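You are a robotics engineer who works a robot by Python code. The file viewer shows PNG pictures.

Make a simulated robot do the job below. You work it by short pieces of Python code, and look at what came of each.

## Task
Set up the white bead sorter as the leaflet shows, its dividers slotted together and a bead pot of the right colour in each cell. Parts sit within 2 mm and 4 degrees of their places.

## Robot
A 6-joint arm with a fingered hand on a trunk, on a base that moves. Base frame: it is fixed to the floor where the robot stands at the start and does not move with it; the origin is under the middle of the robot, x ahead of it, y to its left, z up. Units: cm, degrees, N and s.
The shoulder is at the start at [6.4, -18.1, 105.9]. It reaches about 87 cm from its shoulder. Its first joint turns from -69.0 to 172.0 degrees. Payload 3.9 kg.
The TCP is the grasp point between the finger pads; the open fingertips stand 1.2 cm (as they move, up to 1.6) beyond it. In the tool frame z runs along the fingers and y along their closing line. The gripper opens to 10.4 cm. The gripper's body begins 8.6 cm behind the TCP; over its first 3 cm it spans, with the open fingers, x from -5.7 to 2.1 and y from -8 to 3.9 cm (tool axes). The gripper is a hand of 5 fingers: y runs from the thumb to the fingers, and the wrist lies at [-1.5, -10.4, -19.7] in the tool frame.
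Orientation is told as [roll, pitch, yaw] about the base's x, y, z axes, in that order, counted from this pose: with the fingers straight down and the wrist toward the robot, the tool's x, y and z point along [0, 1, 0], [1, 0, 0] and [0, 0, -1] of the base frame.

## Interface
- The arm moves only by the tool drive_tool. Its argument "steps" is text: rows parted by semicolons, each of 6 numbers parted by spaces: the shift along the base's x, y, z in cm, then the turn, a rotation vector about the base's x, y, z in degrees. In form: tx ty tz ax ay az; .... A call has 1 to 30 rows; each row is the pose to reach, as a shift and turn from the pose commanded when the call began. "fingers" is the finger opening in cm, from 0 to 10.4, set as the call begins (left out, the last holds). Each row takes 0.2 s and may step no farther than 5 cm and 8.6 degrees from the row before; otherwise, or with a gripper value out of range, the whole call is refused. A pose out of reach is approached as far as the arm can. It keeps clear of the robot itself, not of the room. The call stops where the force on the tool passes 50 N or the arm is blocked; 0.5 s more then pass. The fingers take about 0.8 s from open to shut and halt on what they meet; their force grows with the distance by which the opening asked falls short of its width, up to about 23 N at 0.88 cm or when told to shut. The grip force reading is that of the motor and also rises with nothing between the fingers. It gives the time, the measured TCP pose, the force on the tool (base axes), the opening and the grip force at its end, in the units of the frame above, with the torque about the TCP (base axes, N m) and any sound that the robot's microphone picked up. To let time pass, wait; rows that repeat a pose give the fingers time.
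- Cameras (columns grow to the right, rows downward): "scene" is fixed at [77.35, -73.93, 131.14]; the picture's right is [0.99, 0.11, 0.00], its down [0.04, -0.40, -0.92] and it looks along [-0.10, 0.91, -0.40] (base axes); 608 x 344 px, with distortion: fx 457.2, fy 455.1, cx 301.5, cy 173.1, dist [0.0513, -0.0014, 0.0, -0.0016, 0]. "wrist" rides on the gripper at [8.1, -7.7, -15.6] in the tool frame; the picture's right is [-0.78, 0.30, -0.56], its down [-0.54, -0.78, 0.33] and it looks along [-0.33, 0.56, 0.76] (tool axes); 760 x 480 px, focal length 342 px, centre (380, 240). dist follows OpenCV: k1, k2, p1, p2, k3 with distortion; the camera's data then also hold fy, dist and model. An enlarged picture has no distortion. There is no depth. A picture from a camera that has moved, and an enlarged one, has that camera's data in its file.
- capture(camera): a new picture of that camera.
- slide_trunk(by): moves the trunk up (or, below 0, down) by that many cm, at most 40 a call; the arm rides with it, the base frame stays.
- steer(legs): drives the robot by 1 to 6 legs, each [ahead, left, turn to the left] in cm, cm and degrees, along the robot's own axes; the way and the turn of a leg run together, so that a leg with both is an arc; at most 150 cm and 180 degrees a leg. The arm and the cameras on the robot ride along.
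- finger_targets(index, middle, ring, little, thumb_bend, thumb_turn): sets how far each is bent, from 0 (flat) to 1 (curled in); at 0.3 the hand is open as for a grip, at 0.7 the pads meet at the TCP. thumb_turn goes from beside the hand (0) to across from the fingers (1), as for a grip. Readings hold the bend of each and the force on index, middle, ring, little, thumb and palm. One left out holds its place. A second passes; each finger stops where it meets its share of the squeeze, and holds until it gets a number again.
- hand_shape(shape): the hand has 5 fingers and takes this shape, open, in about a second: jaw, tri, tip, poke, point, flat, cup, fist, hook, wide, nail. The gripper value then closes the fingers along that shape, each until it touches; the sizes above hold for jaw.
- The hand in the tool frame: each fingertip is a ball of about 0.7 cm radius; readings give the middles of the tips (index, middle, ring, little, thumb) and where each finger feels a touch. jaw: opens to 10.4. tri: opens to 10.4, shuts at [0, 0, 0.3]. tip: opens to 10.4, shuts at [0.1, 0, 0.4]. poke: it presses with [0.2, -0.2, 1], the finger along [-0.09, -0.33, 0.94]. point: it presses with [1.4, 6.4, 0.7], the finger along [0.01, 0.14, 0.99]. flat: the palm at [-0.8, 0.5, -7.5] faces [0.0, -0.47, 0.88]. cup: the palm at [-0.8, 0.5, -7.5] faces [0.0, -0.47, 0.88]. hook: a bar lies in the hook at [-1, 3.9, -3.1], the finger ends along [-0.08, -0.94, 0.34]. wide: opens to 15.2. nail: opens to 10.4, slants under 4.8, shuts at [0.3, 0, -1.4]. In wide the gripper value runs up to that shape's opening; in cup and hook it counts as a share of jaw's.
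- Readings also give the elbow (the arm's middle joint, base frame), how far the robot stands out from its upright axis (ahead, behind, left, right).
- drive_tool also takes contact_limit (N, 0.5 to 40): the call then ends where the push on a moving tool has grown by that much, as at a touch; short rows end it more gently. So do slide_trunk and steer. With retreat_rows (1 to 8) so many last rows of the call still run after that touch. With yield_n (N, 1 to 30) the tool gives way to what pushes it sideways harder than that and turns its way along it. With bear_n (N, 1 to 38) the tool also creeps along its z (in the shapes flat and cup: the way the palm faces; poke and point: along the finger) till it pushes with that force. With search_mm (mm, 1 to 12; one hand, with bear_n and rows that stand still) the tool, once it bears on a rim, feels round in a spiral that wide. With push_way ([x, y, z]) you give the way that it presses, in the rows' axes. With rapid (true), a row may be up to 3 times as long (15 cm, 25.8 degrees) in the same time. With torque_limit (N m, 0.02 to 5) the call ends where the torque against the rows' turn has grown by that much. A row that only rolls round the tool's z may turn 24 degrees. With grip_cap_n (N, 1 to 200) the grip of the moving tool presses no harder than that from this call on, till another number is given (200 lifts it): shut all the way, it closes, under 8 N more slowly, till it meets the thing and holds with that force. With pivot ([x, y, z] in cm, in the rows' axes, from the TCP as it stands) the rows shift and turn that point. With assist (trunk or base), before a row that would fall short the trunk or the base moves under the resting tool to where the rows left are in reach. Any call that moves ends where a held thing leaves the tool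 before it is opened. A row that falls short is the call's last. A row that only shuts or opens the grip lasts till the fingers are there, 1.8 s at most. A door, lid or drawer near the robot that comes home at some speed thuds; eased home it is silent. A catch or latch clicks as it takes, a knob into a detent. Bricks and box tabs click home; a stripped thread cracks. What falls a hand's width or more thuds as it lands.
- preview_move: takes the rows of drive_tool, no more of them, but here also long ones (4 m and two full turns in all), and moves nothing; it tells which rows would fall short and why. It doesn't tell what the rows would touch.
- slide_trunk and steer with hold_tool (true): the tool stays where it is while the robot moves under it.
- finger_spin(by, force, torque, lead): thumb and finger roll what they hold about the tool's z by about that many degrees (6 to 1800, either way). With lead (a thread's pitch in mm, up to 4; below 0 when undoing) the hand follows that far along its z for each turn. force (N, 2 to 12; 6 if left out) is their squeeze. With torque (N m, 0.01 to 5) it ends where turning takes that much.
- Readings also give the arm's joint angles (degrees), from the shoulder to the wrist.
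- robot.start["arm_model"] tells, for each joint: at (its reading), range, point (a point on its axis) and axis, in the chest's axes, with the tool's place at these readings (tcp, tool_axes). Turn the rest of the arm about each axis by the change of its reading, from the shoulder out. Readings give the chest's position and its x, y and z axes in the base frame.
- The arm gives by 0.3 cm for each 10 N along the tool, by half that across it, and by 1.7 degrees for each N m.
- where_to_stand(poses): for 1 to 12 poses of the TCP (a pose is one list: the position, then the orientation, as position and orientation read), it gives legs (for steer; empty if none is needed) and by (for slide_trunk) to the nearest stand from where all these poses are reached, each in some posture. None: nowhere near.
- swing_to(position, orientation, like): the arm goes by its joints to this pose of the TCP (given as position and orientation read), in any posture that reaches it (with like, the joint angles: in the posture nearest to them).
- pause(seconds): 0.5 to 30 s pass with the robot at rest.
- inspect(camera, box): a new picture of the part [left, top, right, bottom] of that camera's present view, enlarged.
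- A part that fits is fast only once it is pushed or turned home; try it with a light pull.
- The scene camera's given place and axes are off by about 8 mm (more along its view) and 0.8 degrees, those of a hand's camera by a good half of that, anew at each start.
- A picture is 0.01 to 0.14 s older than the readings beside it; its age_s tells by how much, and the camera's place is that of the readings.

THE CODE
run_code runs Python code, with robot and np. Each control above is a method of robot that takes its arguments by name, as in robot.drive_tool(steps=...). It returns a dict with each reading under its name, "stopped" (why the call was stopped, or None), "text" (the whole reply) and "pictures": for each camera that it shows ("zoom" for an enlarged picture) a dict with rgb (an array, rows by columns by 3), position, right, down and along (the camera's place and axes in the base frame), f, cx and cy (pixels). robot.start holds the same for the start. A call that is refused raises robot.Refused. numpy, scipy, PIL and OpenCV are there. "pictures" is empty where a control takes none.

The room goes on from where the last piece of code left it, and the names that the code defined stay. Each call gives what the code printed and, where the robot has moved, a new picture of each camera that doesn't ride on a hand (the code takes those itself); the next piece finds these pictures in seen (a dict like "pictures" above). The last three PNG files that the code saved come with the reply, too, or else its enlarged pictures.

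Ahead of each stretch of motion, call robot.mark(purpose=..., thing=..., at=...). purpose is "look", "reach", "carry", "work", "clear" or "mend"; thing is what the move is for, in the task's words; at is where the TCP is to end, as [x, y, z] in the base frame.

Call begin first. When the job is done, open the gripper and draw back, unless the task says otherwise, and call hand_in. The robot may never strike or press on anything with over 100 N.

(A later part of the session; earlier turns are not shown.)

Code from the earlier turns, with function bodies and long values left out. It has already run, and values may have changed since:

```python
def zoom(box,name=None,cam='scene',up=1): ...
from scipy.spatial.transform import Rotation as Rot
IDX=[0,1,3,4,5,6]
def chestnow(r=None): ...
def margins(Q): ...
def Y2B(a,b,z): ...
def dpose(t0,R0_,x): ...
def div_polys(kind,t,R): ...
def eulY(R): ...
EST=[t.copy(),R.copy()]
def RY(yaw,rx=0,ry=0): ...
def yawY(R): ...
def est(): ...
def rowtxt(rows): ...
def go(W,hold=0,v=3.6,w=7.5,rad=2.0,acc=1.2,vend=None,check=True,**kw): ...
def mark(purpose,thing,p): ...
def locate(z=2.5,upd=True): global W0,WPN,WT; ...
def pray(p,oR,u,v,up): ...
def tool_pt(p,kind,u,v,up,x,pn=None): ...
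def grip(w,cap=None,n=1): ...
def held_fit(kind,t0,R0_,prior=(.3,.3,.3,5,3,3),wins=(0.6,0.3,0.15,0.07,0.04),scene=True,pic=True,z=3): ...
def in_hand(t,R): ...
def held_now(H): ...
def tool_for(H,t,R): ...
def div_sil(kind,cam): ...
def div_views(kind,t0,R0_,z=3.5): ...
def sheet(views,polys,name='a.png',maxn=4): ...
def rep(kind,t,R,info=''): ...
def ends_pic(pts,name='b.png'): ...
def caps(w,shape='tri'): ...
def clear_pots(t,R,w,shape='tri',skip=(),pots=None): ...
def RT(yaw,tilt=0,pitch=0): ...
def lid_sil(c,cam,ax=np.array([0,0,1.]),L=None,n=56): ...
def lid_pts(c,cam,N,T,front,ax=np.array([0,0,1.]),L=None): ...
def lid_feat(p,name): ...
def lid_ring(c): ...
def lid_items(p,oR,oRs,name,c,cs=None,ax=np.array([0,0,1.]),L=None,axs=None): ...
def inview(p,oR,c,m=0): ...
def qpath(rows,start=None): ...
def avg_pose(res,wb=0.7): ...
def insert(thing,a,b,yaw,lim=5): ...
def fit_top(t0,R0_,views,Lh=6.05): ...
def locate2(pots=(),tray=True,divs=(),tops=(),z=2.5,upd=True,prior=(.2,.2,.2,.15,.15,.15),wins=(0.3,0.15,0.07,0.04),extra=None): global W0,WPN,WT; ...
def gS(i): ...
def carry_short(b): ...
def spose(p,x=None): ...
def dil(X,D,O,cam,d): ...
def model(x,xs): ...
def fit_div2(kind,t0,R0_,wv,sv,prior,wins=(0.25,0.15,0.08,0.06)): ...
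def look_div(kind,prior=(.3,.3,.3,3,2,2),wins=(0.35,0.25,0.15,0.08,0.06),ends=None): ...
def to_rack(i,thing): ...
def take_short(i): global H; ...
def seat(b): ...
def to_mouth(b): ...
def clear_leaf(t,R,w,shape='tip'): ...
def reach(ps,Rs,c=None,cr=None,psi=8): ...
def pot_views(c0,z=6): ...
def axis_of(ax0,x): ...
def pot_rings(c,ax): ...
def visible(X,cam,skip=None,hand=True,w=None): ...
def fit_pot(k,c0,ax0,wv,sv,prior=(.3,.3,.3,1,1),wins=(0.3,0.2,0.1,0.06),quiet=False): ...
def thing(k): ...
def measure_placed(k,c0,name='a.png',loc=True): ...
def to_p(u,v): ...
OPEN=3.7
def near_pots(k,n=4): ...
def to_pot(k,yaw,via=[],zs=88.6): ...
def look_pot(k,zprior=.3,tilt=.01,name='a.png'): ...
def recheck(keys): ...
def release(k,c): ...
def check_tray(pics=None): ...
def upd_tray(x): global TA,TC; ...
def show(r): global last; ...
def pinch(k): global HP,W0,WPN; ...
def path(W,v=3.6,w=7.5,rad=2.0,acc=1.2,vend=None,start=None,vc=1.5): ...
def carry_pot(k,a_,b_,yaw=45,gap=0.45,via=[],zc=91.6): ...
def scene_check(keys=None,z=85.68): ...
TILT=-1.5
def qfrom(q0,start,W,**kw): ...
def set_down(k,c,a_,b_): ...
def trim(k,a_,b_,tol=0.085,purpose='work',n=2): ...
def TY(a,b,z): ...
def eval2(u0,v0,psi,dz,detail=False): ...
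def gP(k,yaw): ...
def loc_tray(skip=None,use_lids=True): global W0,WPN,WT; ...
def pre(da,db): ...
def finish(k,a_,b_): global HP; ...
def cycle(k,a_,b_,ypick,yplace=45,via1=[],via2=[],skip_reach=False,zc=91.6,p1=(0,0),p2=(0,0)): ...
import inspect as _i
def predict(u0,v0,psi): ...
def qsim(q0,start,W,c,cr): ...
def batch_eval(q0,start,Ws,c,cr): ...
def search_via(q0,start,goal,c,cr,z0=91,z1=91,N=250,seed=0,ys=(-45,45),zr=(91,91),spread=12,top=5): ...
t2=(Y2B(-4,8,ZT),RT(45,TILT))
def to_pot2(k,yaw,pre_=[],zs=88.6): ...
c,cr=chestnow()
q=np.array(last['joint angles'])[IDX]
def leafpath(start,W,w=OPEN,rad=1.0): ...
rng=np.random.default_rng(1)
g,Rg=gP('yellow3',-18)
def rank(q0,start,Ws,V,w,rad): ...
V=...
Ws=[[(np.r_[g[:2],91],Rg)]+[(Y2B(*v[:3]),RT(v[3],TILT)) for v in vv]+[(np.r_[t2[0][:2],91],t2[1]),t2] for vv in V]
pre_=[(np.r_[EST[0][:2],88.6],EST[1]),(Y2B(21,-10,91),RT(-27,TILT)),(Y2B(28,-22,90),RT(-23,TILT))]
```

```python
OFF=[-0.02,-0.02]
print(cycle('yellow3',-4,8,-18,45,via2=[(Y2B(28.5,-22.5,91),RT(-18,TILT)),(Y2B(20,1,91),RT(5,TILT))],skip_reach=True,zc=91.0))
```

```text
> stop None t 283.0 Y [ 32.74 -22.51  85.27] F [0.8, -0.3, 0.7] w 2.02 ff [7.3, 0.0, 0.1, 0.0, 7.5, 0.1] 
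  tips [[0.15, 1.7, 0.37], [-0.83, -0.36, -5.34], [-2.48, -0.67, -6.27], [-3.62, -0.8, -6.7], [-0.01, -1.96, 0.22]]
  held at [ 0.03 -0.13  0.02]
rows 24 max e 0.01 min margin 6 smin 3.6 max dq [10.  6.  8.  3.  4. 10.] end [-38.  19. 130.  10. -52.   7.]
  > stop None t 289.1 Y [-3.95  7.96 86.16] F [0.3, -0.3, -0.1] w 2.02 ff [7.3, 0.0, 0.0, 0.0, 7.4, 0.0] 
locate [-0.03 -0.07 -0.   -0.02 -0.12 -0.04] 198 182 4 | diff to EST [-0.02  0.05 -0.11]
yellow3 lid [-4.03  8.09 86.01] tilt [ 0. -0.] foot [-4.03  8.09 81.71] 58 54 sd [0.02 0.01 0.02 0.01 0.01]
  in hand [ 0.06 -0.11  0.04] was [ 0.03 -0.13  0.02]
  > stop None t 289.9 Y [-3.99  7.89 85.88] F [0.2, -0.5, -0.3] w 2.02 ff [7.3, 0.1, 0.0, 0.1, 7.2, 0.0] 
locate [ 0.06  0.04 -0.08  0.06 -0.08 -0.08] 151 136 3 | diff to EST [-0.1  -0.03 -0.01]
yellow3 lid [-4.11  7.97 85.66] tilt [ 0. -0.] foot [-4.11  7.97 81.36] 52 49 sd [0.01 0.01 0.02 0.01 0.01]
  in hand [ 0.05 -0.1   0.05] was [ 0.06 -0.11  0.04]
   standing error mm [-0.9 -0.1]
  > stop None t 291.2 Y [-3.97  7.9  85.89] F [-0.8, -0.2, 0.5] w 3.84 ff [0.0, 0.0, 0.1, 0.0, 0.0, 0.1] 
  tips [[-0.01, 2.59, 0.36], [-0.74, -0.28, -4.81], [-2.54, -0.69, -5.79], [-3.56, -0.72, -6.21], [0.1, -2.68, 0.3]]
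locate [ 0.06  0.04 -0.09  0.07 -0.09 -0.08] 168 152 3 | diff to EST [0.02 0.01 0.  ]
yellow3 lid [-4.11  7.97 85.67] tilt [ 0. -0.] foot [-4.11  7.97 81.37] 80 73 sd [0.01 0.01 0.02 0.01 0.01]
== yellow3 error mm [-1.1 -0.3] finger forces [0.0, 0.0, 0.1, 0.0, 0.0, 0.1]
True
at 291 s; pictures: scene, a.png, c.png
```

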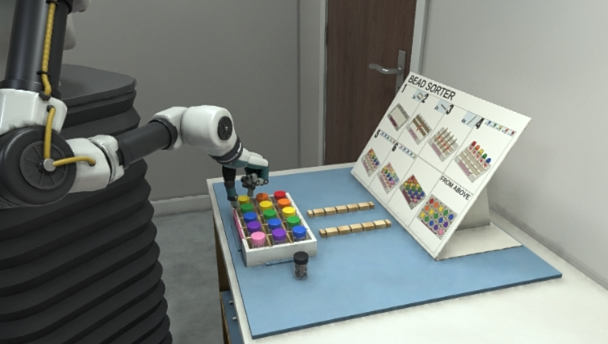

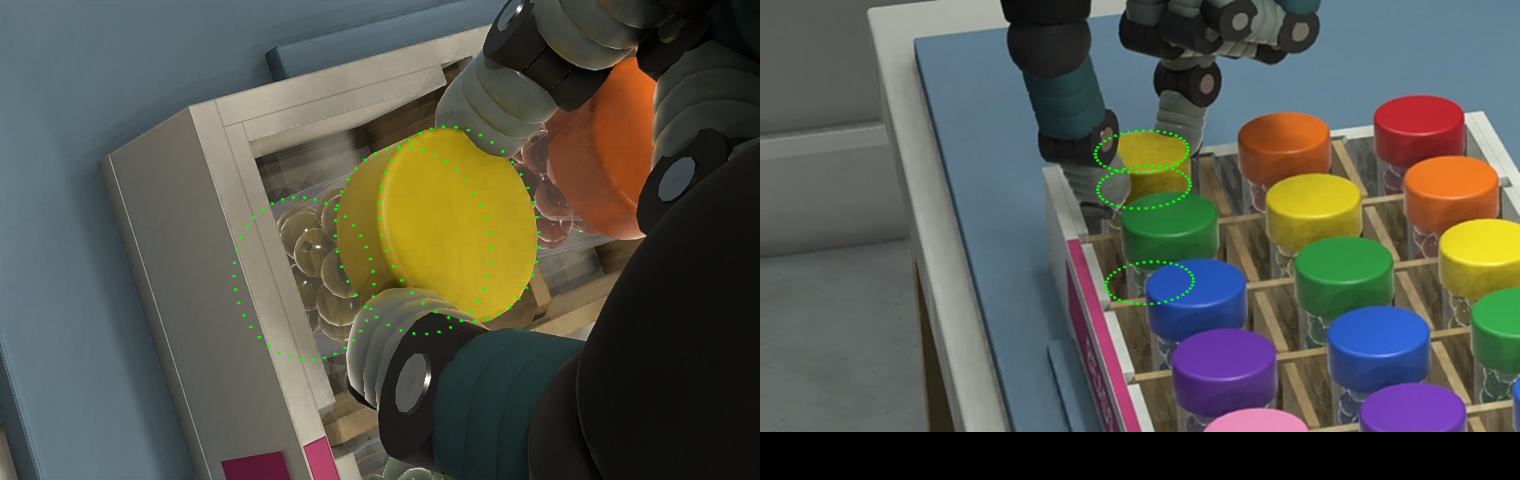

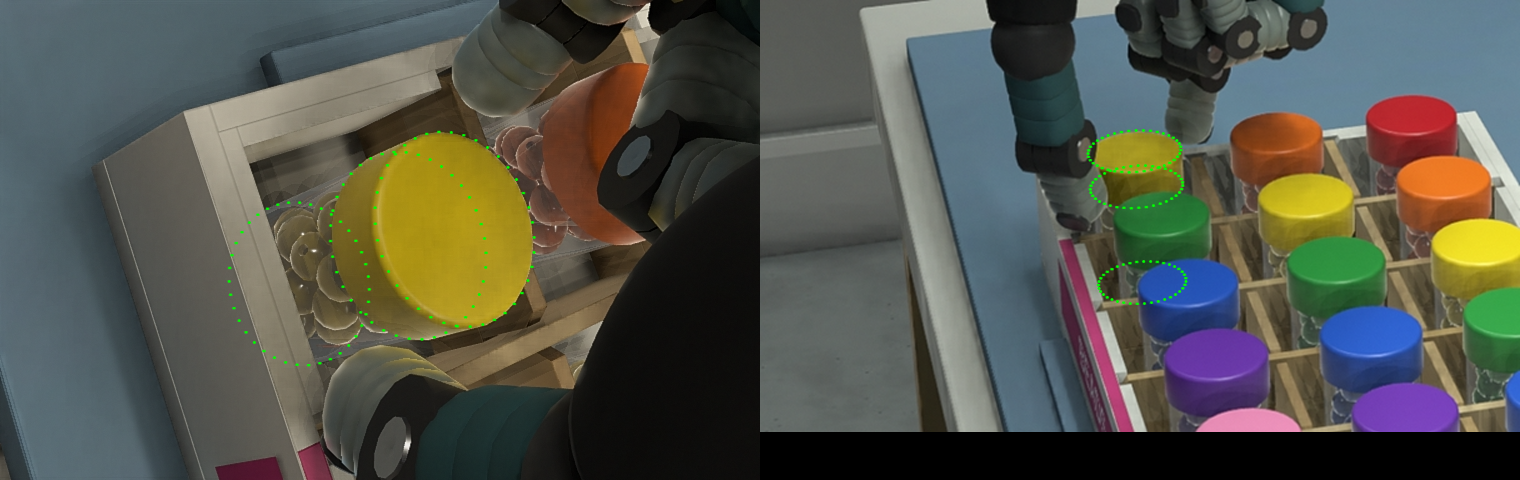

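```python
for i in range(2):
    x=check_tray();scene_check()
```

```text
tray shift (a,b) [0.002, 0.002] turn 0.01 dil 0.010 {'n': 417, 'inl': 415, 'sd': array([0.  , 0.01, 0.02, 0.  ])}
scene errors mm: red [1.  0.5] | orange1 [0.2 0. ] | yellow2 [0.5 0.7] | green1 [-0.6 -0.1] | blue2 [ 0.1 -0.1] | orange2 [0.7 0.2] | yellow1 [0.4 0.9] | green3 [0.7 0.7] | blue1 [1. 1.] | purple1 [0.4 0.1] | pink [ 0.4 -0.4] | blue3 [ 0.  -0.3] | green2 [-0.1  0. ] | purple2 [0.2 0.7] | yellow3 [-1.1 -0.6]
tray shift (a,b) [0.002, 0.002] turn 0.01 dil 0.010 {'n': 418, 'inl': 416, 'sd': array([0.  , 0.01, 0.02, 0.  ])}
scene errors mm: red [1.  0.5] | orange1 [0.2 0. ] | yellow2 [0.5 0.7] | green1 [-0.6 -0.2] | blue2 [ 0.1 -0.1] | orange2 [0.7 0.2] | yellow1 [0.4 0.9] | green3 [0.7 0.7] | blue1 [1. 1.] | purple1 [0.4 0.1] | pink [ 0.4 -0.4] | blue3 [ 0.  -0.3] | green2 [-0.1  0. ] | purple2 [0.2 0.7] | yellow3 [-1.1 -0.7]
at 291 s; pictures: 1349_zoom.png, 1350_zoom.png, 1351_zoom.png
```

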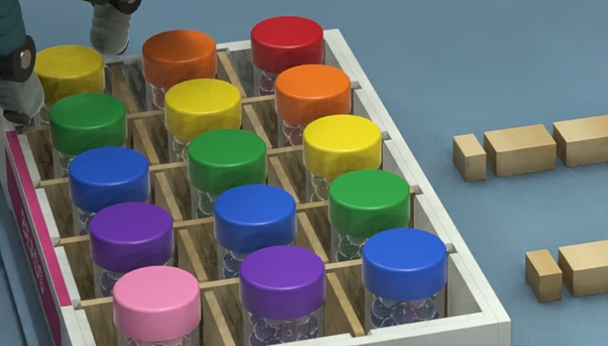

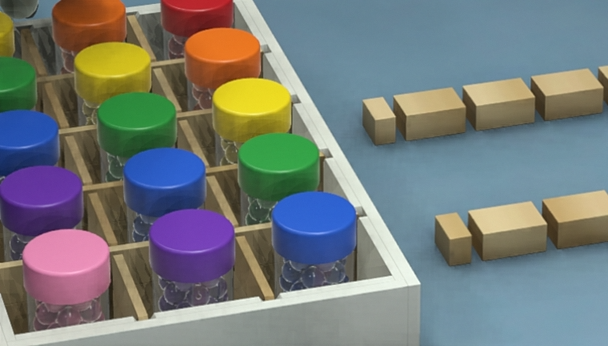

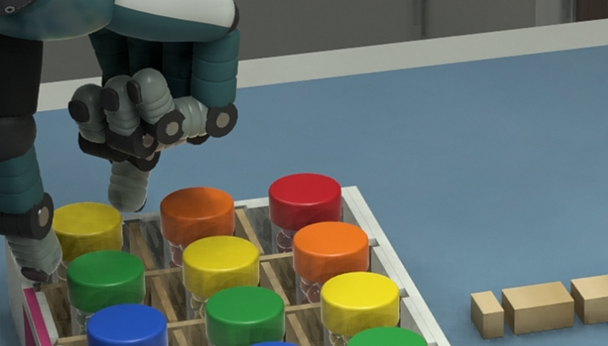

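```python
W=[(np.r_[EST[0][:2],91],EST[1]),(Y2B(-3,11,100),EST[1])]
rows=path(W,3.6,7.5,2.0,vend=0.8);qpath(rows);print(robot.preview_move(steps=rowtxt(rows))['text'])
mark('clear','bead sorter',W[-1][0]);r=go(W,vend=0.8)
x=check_tray();scene_check()
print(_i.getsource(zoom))
```

```text
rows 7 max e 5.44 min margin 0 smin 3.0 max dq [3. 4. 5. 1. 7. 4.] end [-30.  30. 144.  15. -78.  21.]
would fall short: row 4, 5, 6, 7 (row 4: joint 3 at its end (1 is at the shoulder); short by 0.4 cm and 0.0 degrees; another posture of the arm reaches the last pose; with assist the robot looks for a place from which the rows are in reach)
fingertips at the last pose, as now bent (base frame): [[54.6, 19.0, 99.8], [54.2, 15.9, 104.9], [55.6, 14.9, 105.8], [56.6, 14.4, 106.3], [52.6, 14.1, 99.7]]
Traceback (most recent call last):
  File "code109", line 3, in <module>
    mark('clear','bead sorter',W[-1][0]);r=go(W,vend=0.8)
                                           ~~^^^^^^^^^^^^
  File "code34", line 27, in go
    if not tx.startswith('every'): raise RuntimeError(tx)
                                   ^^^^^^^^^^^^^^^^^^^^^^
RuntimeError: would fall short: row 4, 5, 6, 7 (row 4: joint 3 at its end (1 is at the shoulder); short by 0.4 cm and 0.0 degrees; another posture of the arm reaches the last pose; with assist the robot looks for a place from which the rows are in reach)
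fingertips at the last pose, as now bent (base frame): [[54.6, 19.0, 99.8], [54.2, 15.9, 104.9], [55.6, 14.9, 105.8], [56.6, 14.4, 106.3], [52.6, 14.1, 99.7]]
at 291 s; pictures: scene
```

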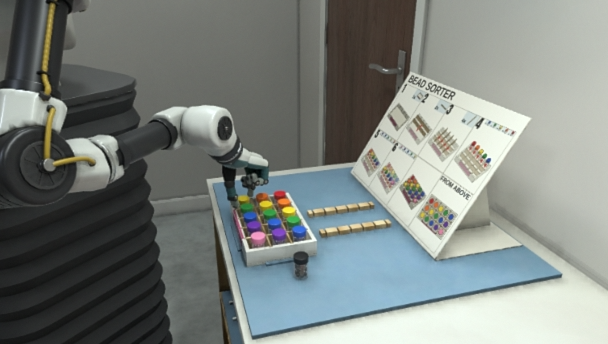

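```python
best=None
for e_ in [(2,14,98),(4,16,99),(6,16,100),(8,16,100)]:
    W=[(np.r_[EST[0][:2],91],EST[1]),(Y2B(*e_),EST[1])]
    rows=path(W,3.6,7.5,2.0,vend=0.8);Q=qpath(rows);tx=robot.preview_move(steps=rowtxt(rows))['text'];print(e_,tx[:60],clear_leaf(*W[-1],OPEN))
    if best is None and tx.startswith('every') and margins(Q).min()>3: best=W
assert best
mark('clear','bead sorter',best[-1][0]);r=go(best,vend=0.8)
x=check_tray();scene_check()
import PIL.Image as I
a=robot.inspect(camera='scene',box=[215,180,345,280])['pictures']['zoom']['rgb'];I.fromarray(a).resize((a.shape[1]*2,a.shape[0]*2),I.LANCZOS).save('f1.png')
a=robot.inspect(camera='scene',box=[405,170,475,250])['pictures']['zoom']['rgb'];I.fromarray(a).resize((a.shape[1]*2,a.shape[0]*2),I.LANCZOS).save('f2.png')
I.fromarray(robot.capture(camera='wrist')['pictures']['wrist']['rgb']).save('f3.png')
```

```text
rows 7 max e 0.01 min margin 4 smin 4.1 max dq [7. 3. 4. 2. 8. 3.] end [-16.  21. 139.  16. -82.  11.]
(2, 14, 98) every row is in reach
fingertips at the last pose, as now be 27.5
rows 9 max e 0.01 min margin 5 smin 4.3 max dq [8. 3. 4. 2. 7. 3.] end [ -8.  17. 136.  16. -87.   7.]
(4, 16, 99) every row is in reach
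fingertips at the last pose, as now be 26.26
rows 9 max e 0.02 min margin 5 smin 4.2 max dq [8. 3. 4. 3. 7. 4.] end [ -5.  22. 134.  20. -87.  10.]
(6, 16, 100) every row is in reach
fingertips at the last pose, as now be 25.01
rows 10 max e 0.02 min margin 6 smin 4.2 max dq [7. 3. 4. 3. 6. 3.] end [ -3.  25. 131.  23. -85.  11.]
(8, 16, 100) every row is in reach
fingertips at the last pose, as now be 23.28
  > stop None t 293.1 Y [ 1.99 13.85 98.08] F [-0.1, 0.3, -0.6] w 3.78 ff [0.1, 0.1, 0.0, 0.0, 0.0, 0.1] 
tray shift (a,b) [0.005, -0.002] turn -0.01 dil 0.009 {'n': 462, 'inl': 462, 'sd': array([0.  , 0.01, 0.02, 0.  ])}
scene errors mm: red [1.  0.5] | orange1 [ 0.2 -0.1] | yellow2 [0.5 0.7] | green1 [-0.6 -0.2] | blue2 [ 0.1 -0.2] | orange2 [0.6 0.5] | yellow1 [0.5 1. ] | green3 [0.7 0.8] | blue1 [0.9 1. ] | purple1 [0.4 0.1] | pink [ 0.4 -0.4] | blue3 [ 0.  -0.2] | green2 [-0.1  0.1] | purple2 [0.2 0.7] | yellow3 [-0.9 -0.4]
at 293 s; pictures: scene, f1.png, f2.png, f3.png
```

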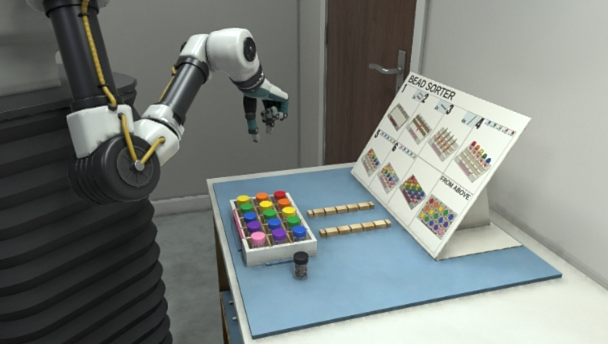

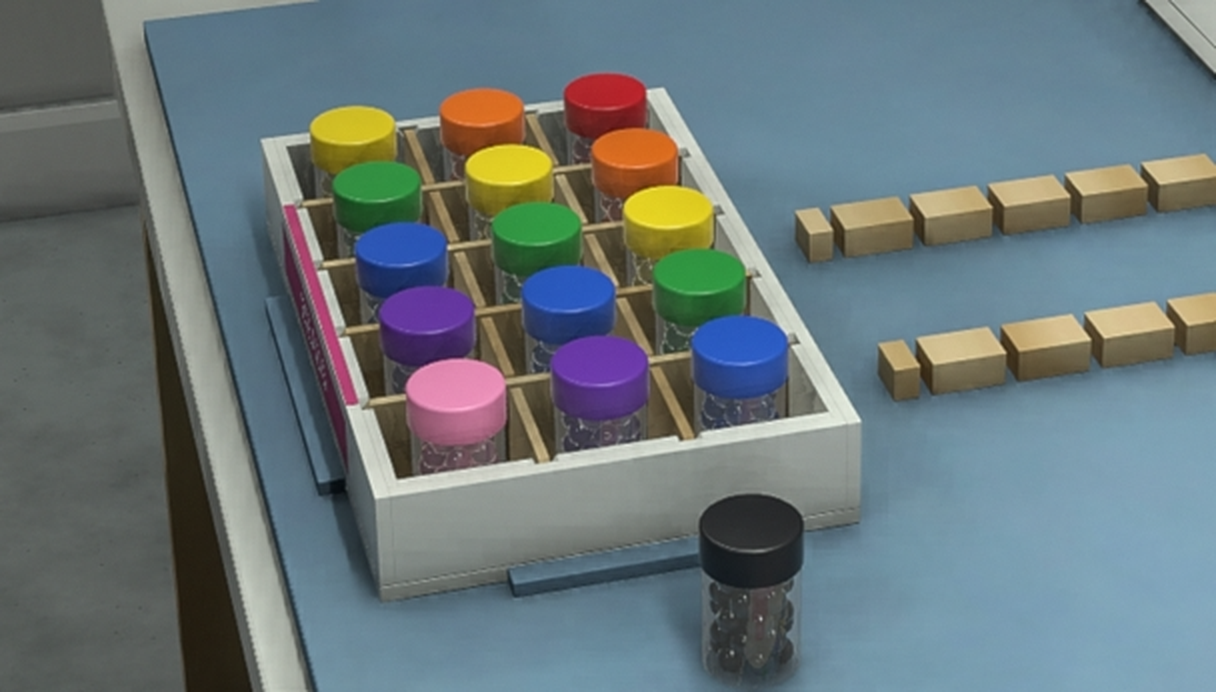

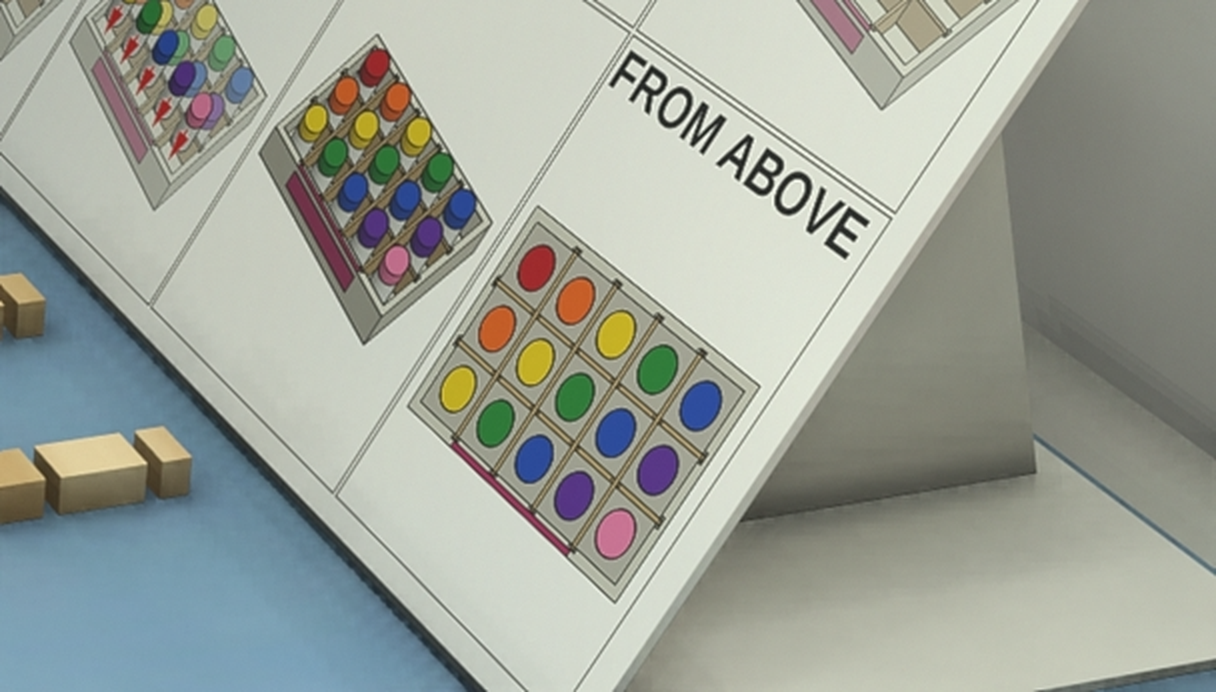

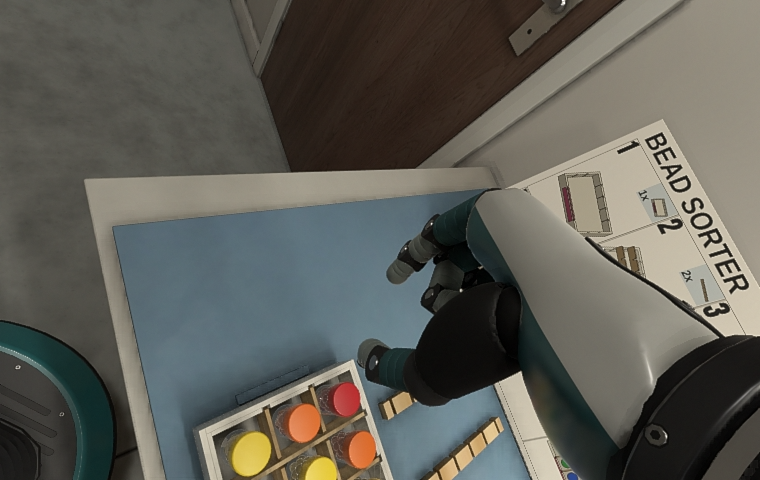

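Request:
hand_in()

```text
Handed in.
```

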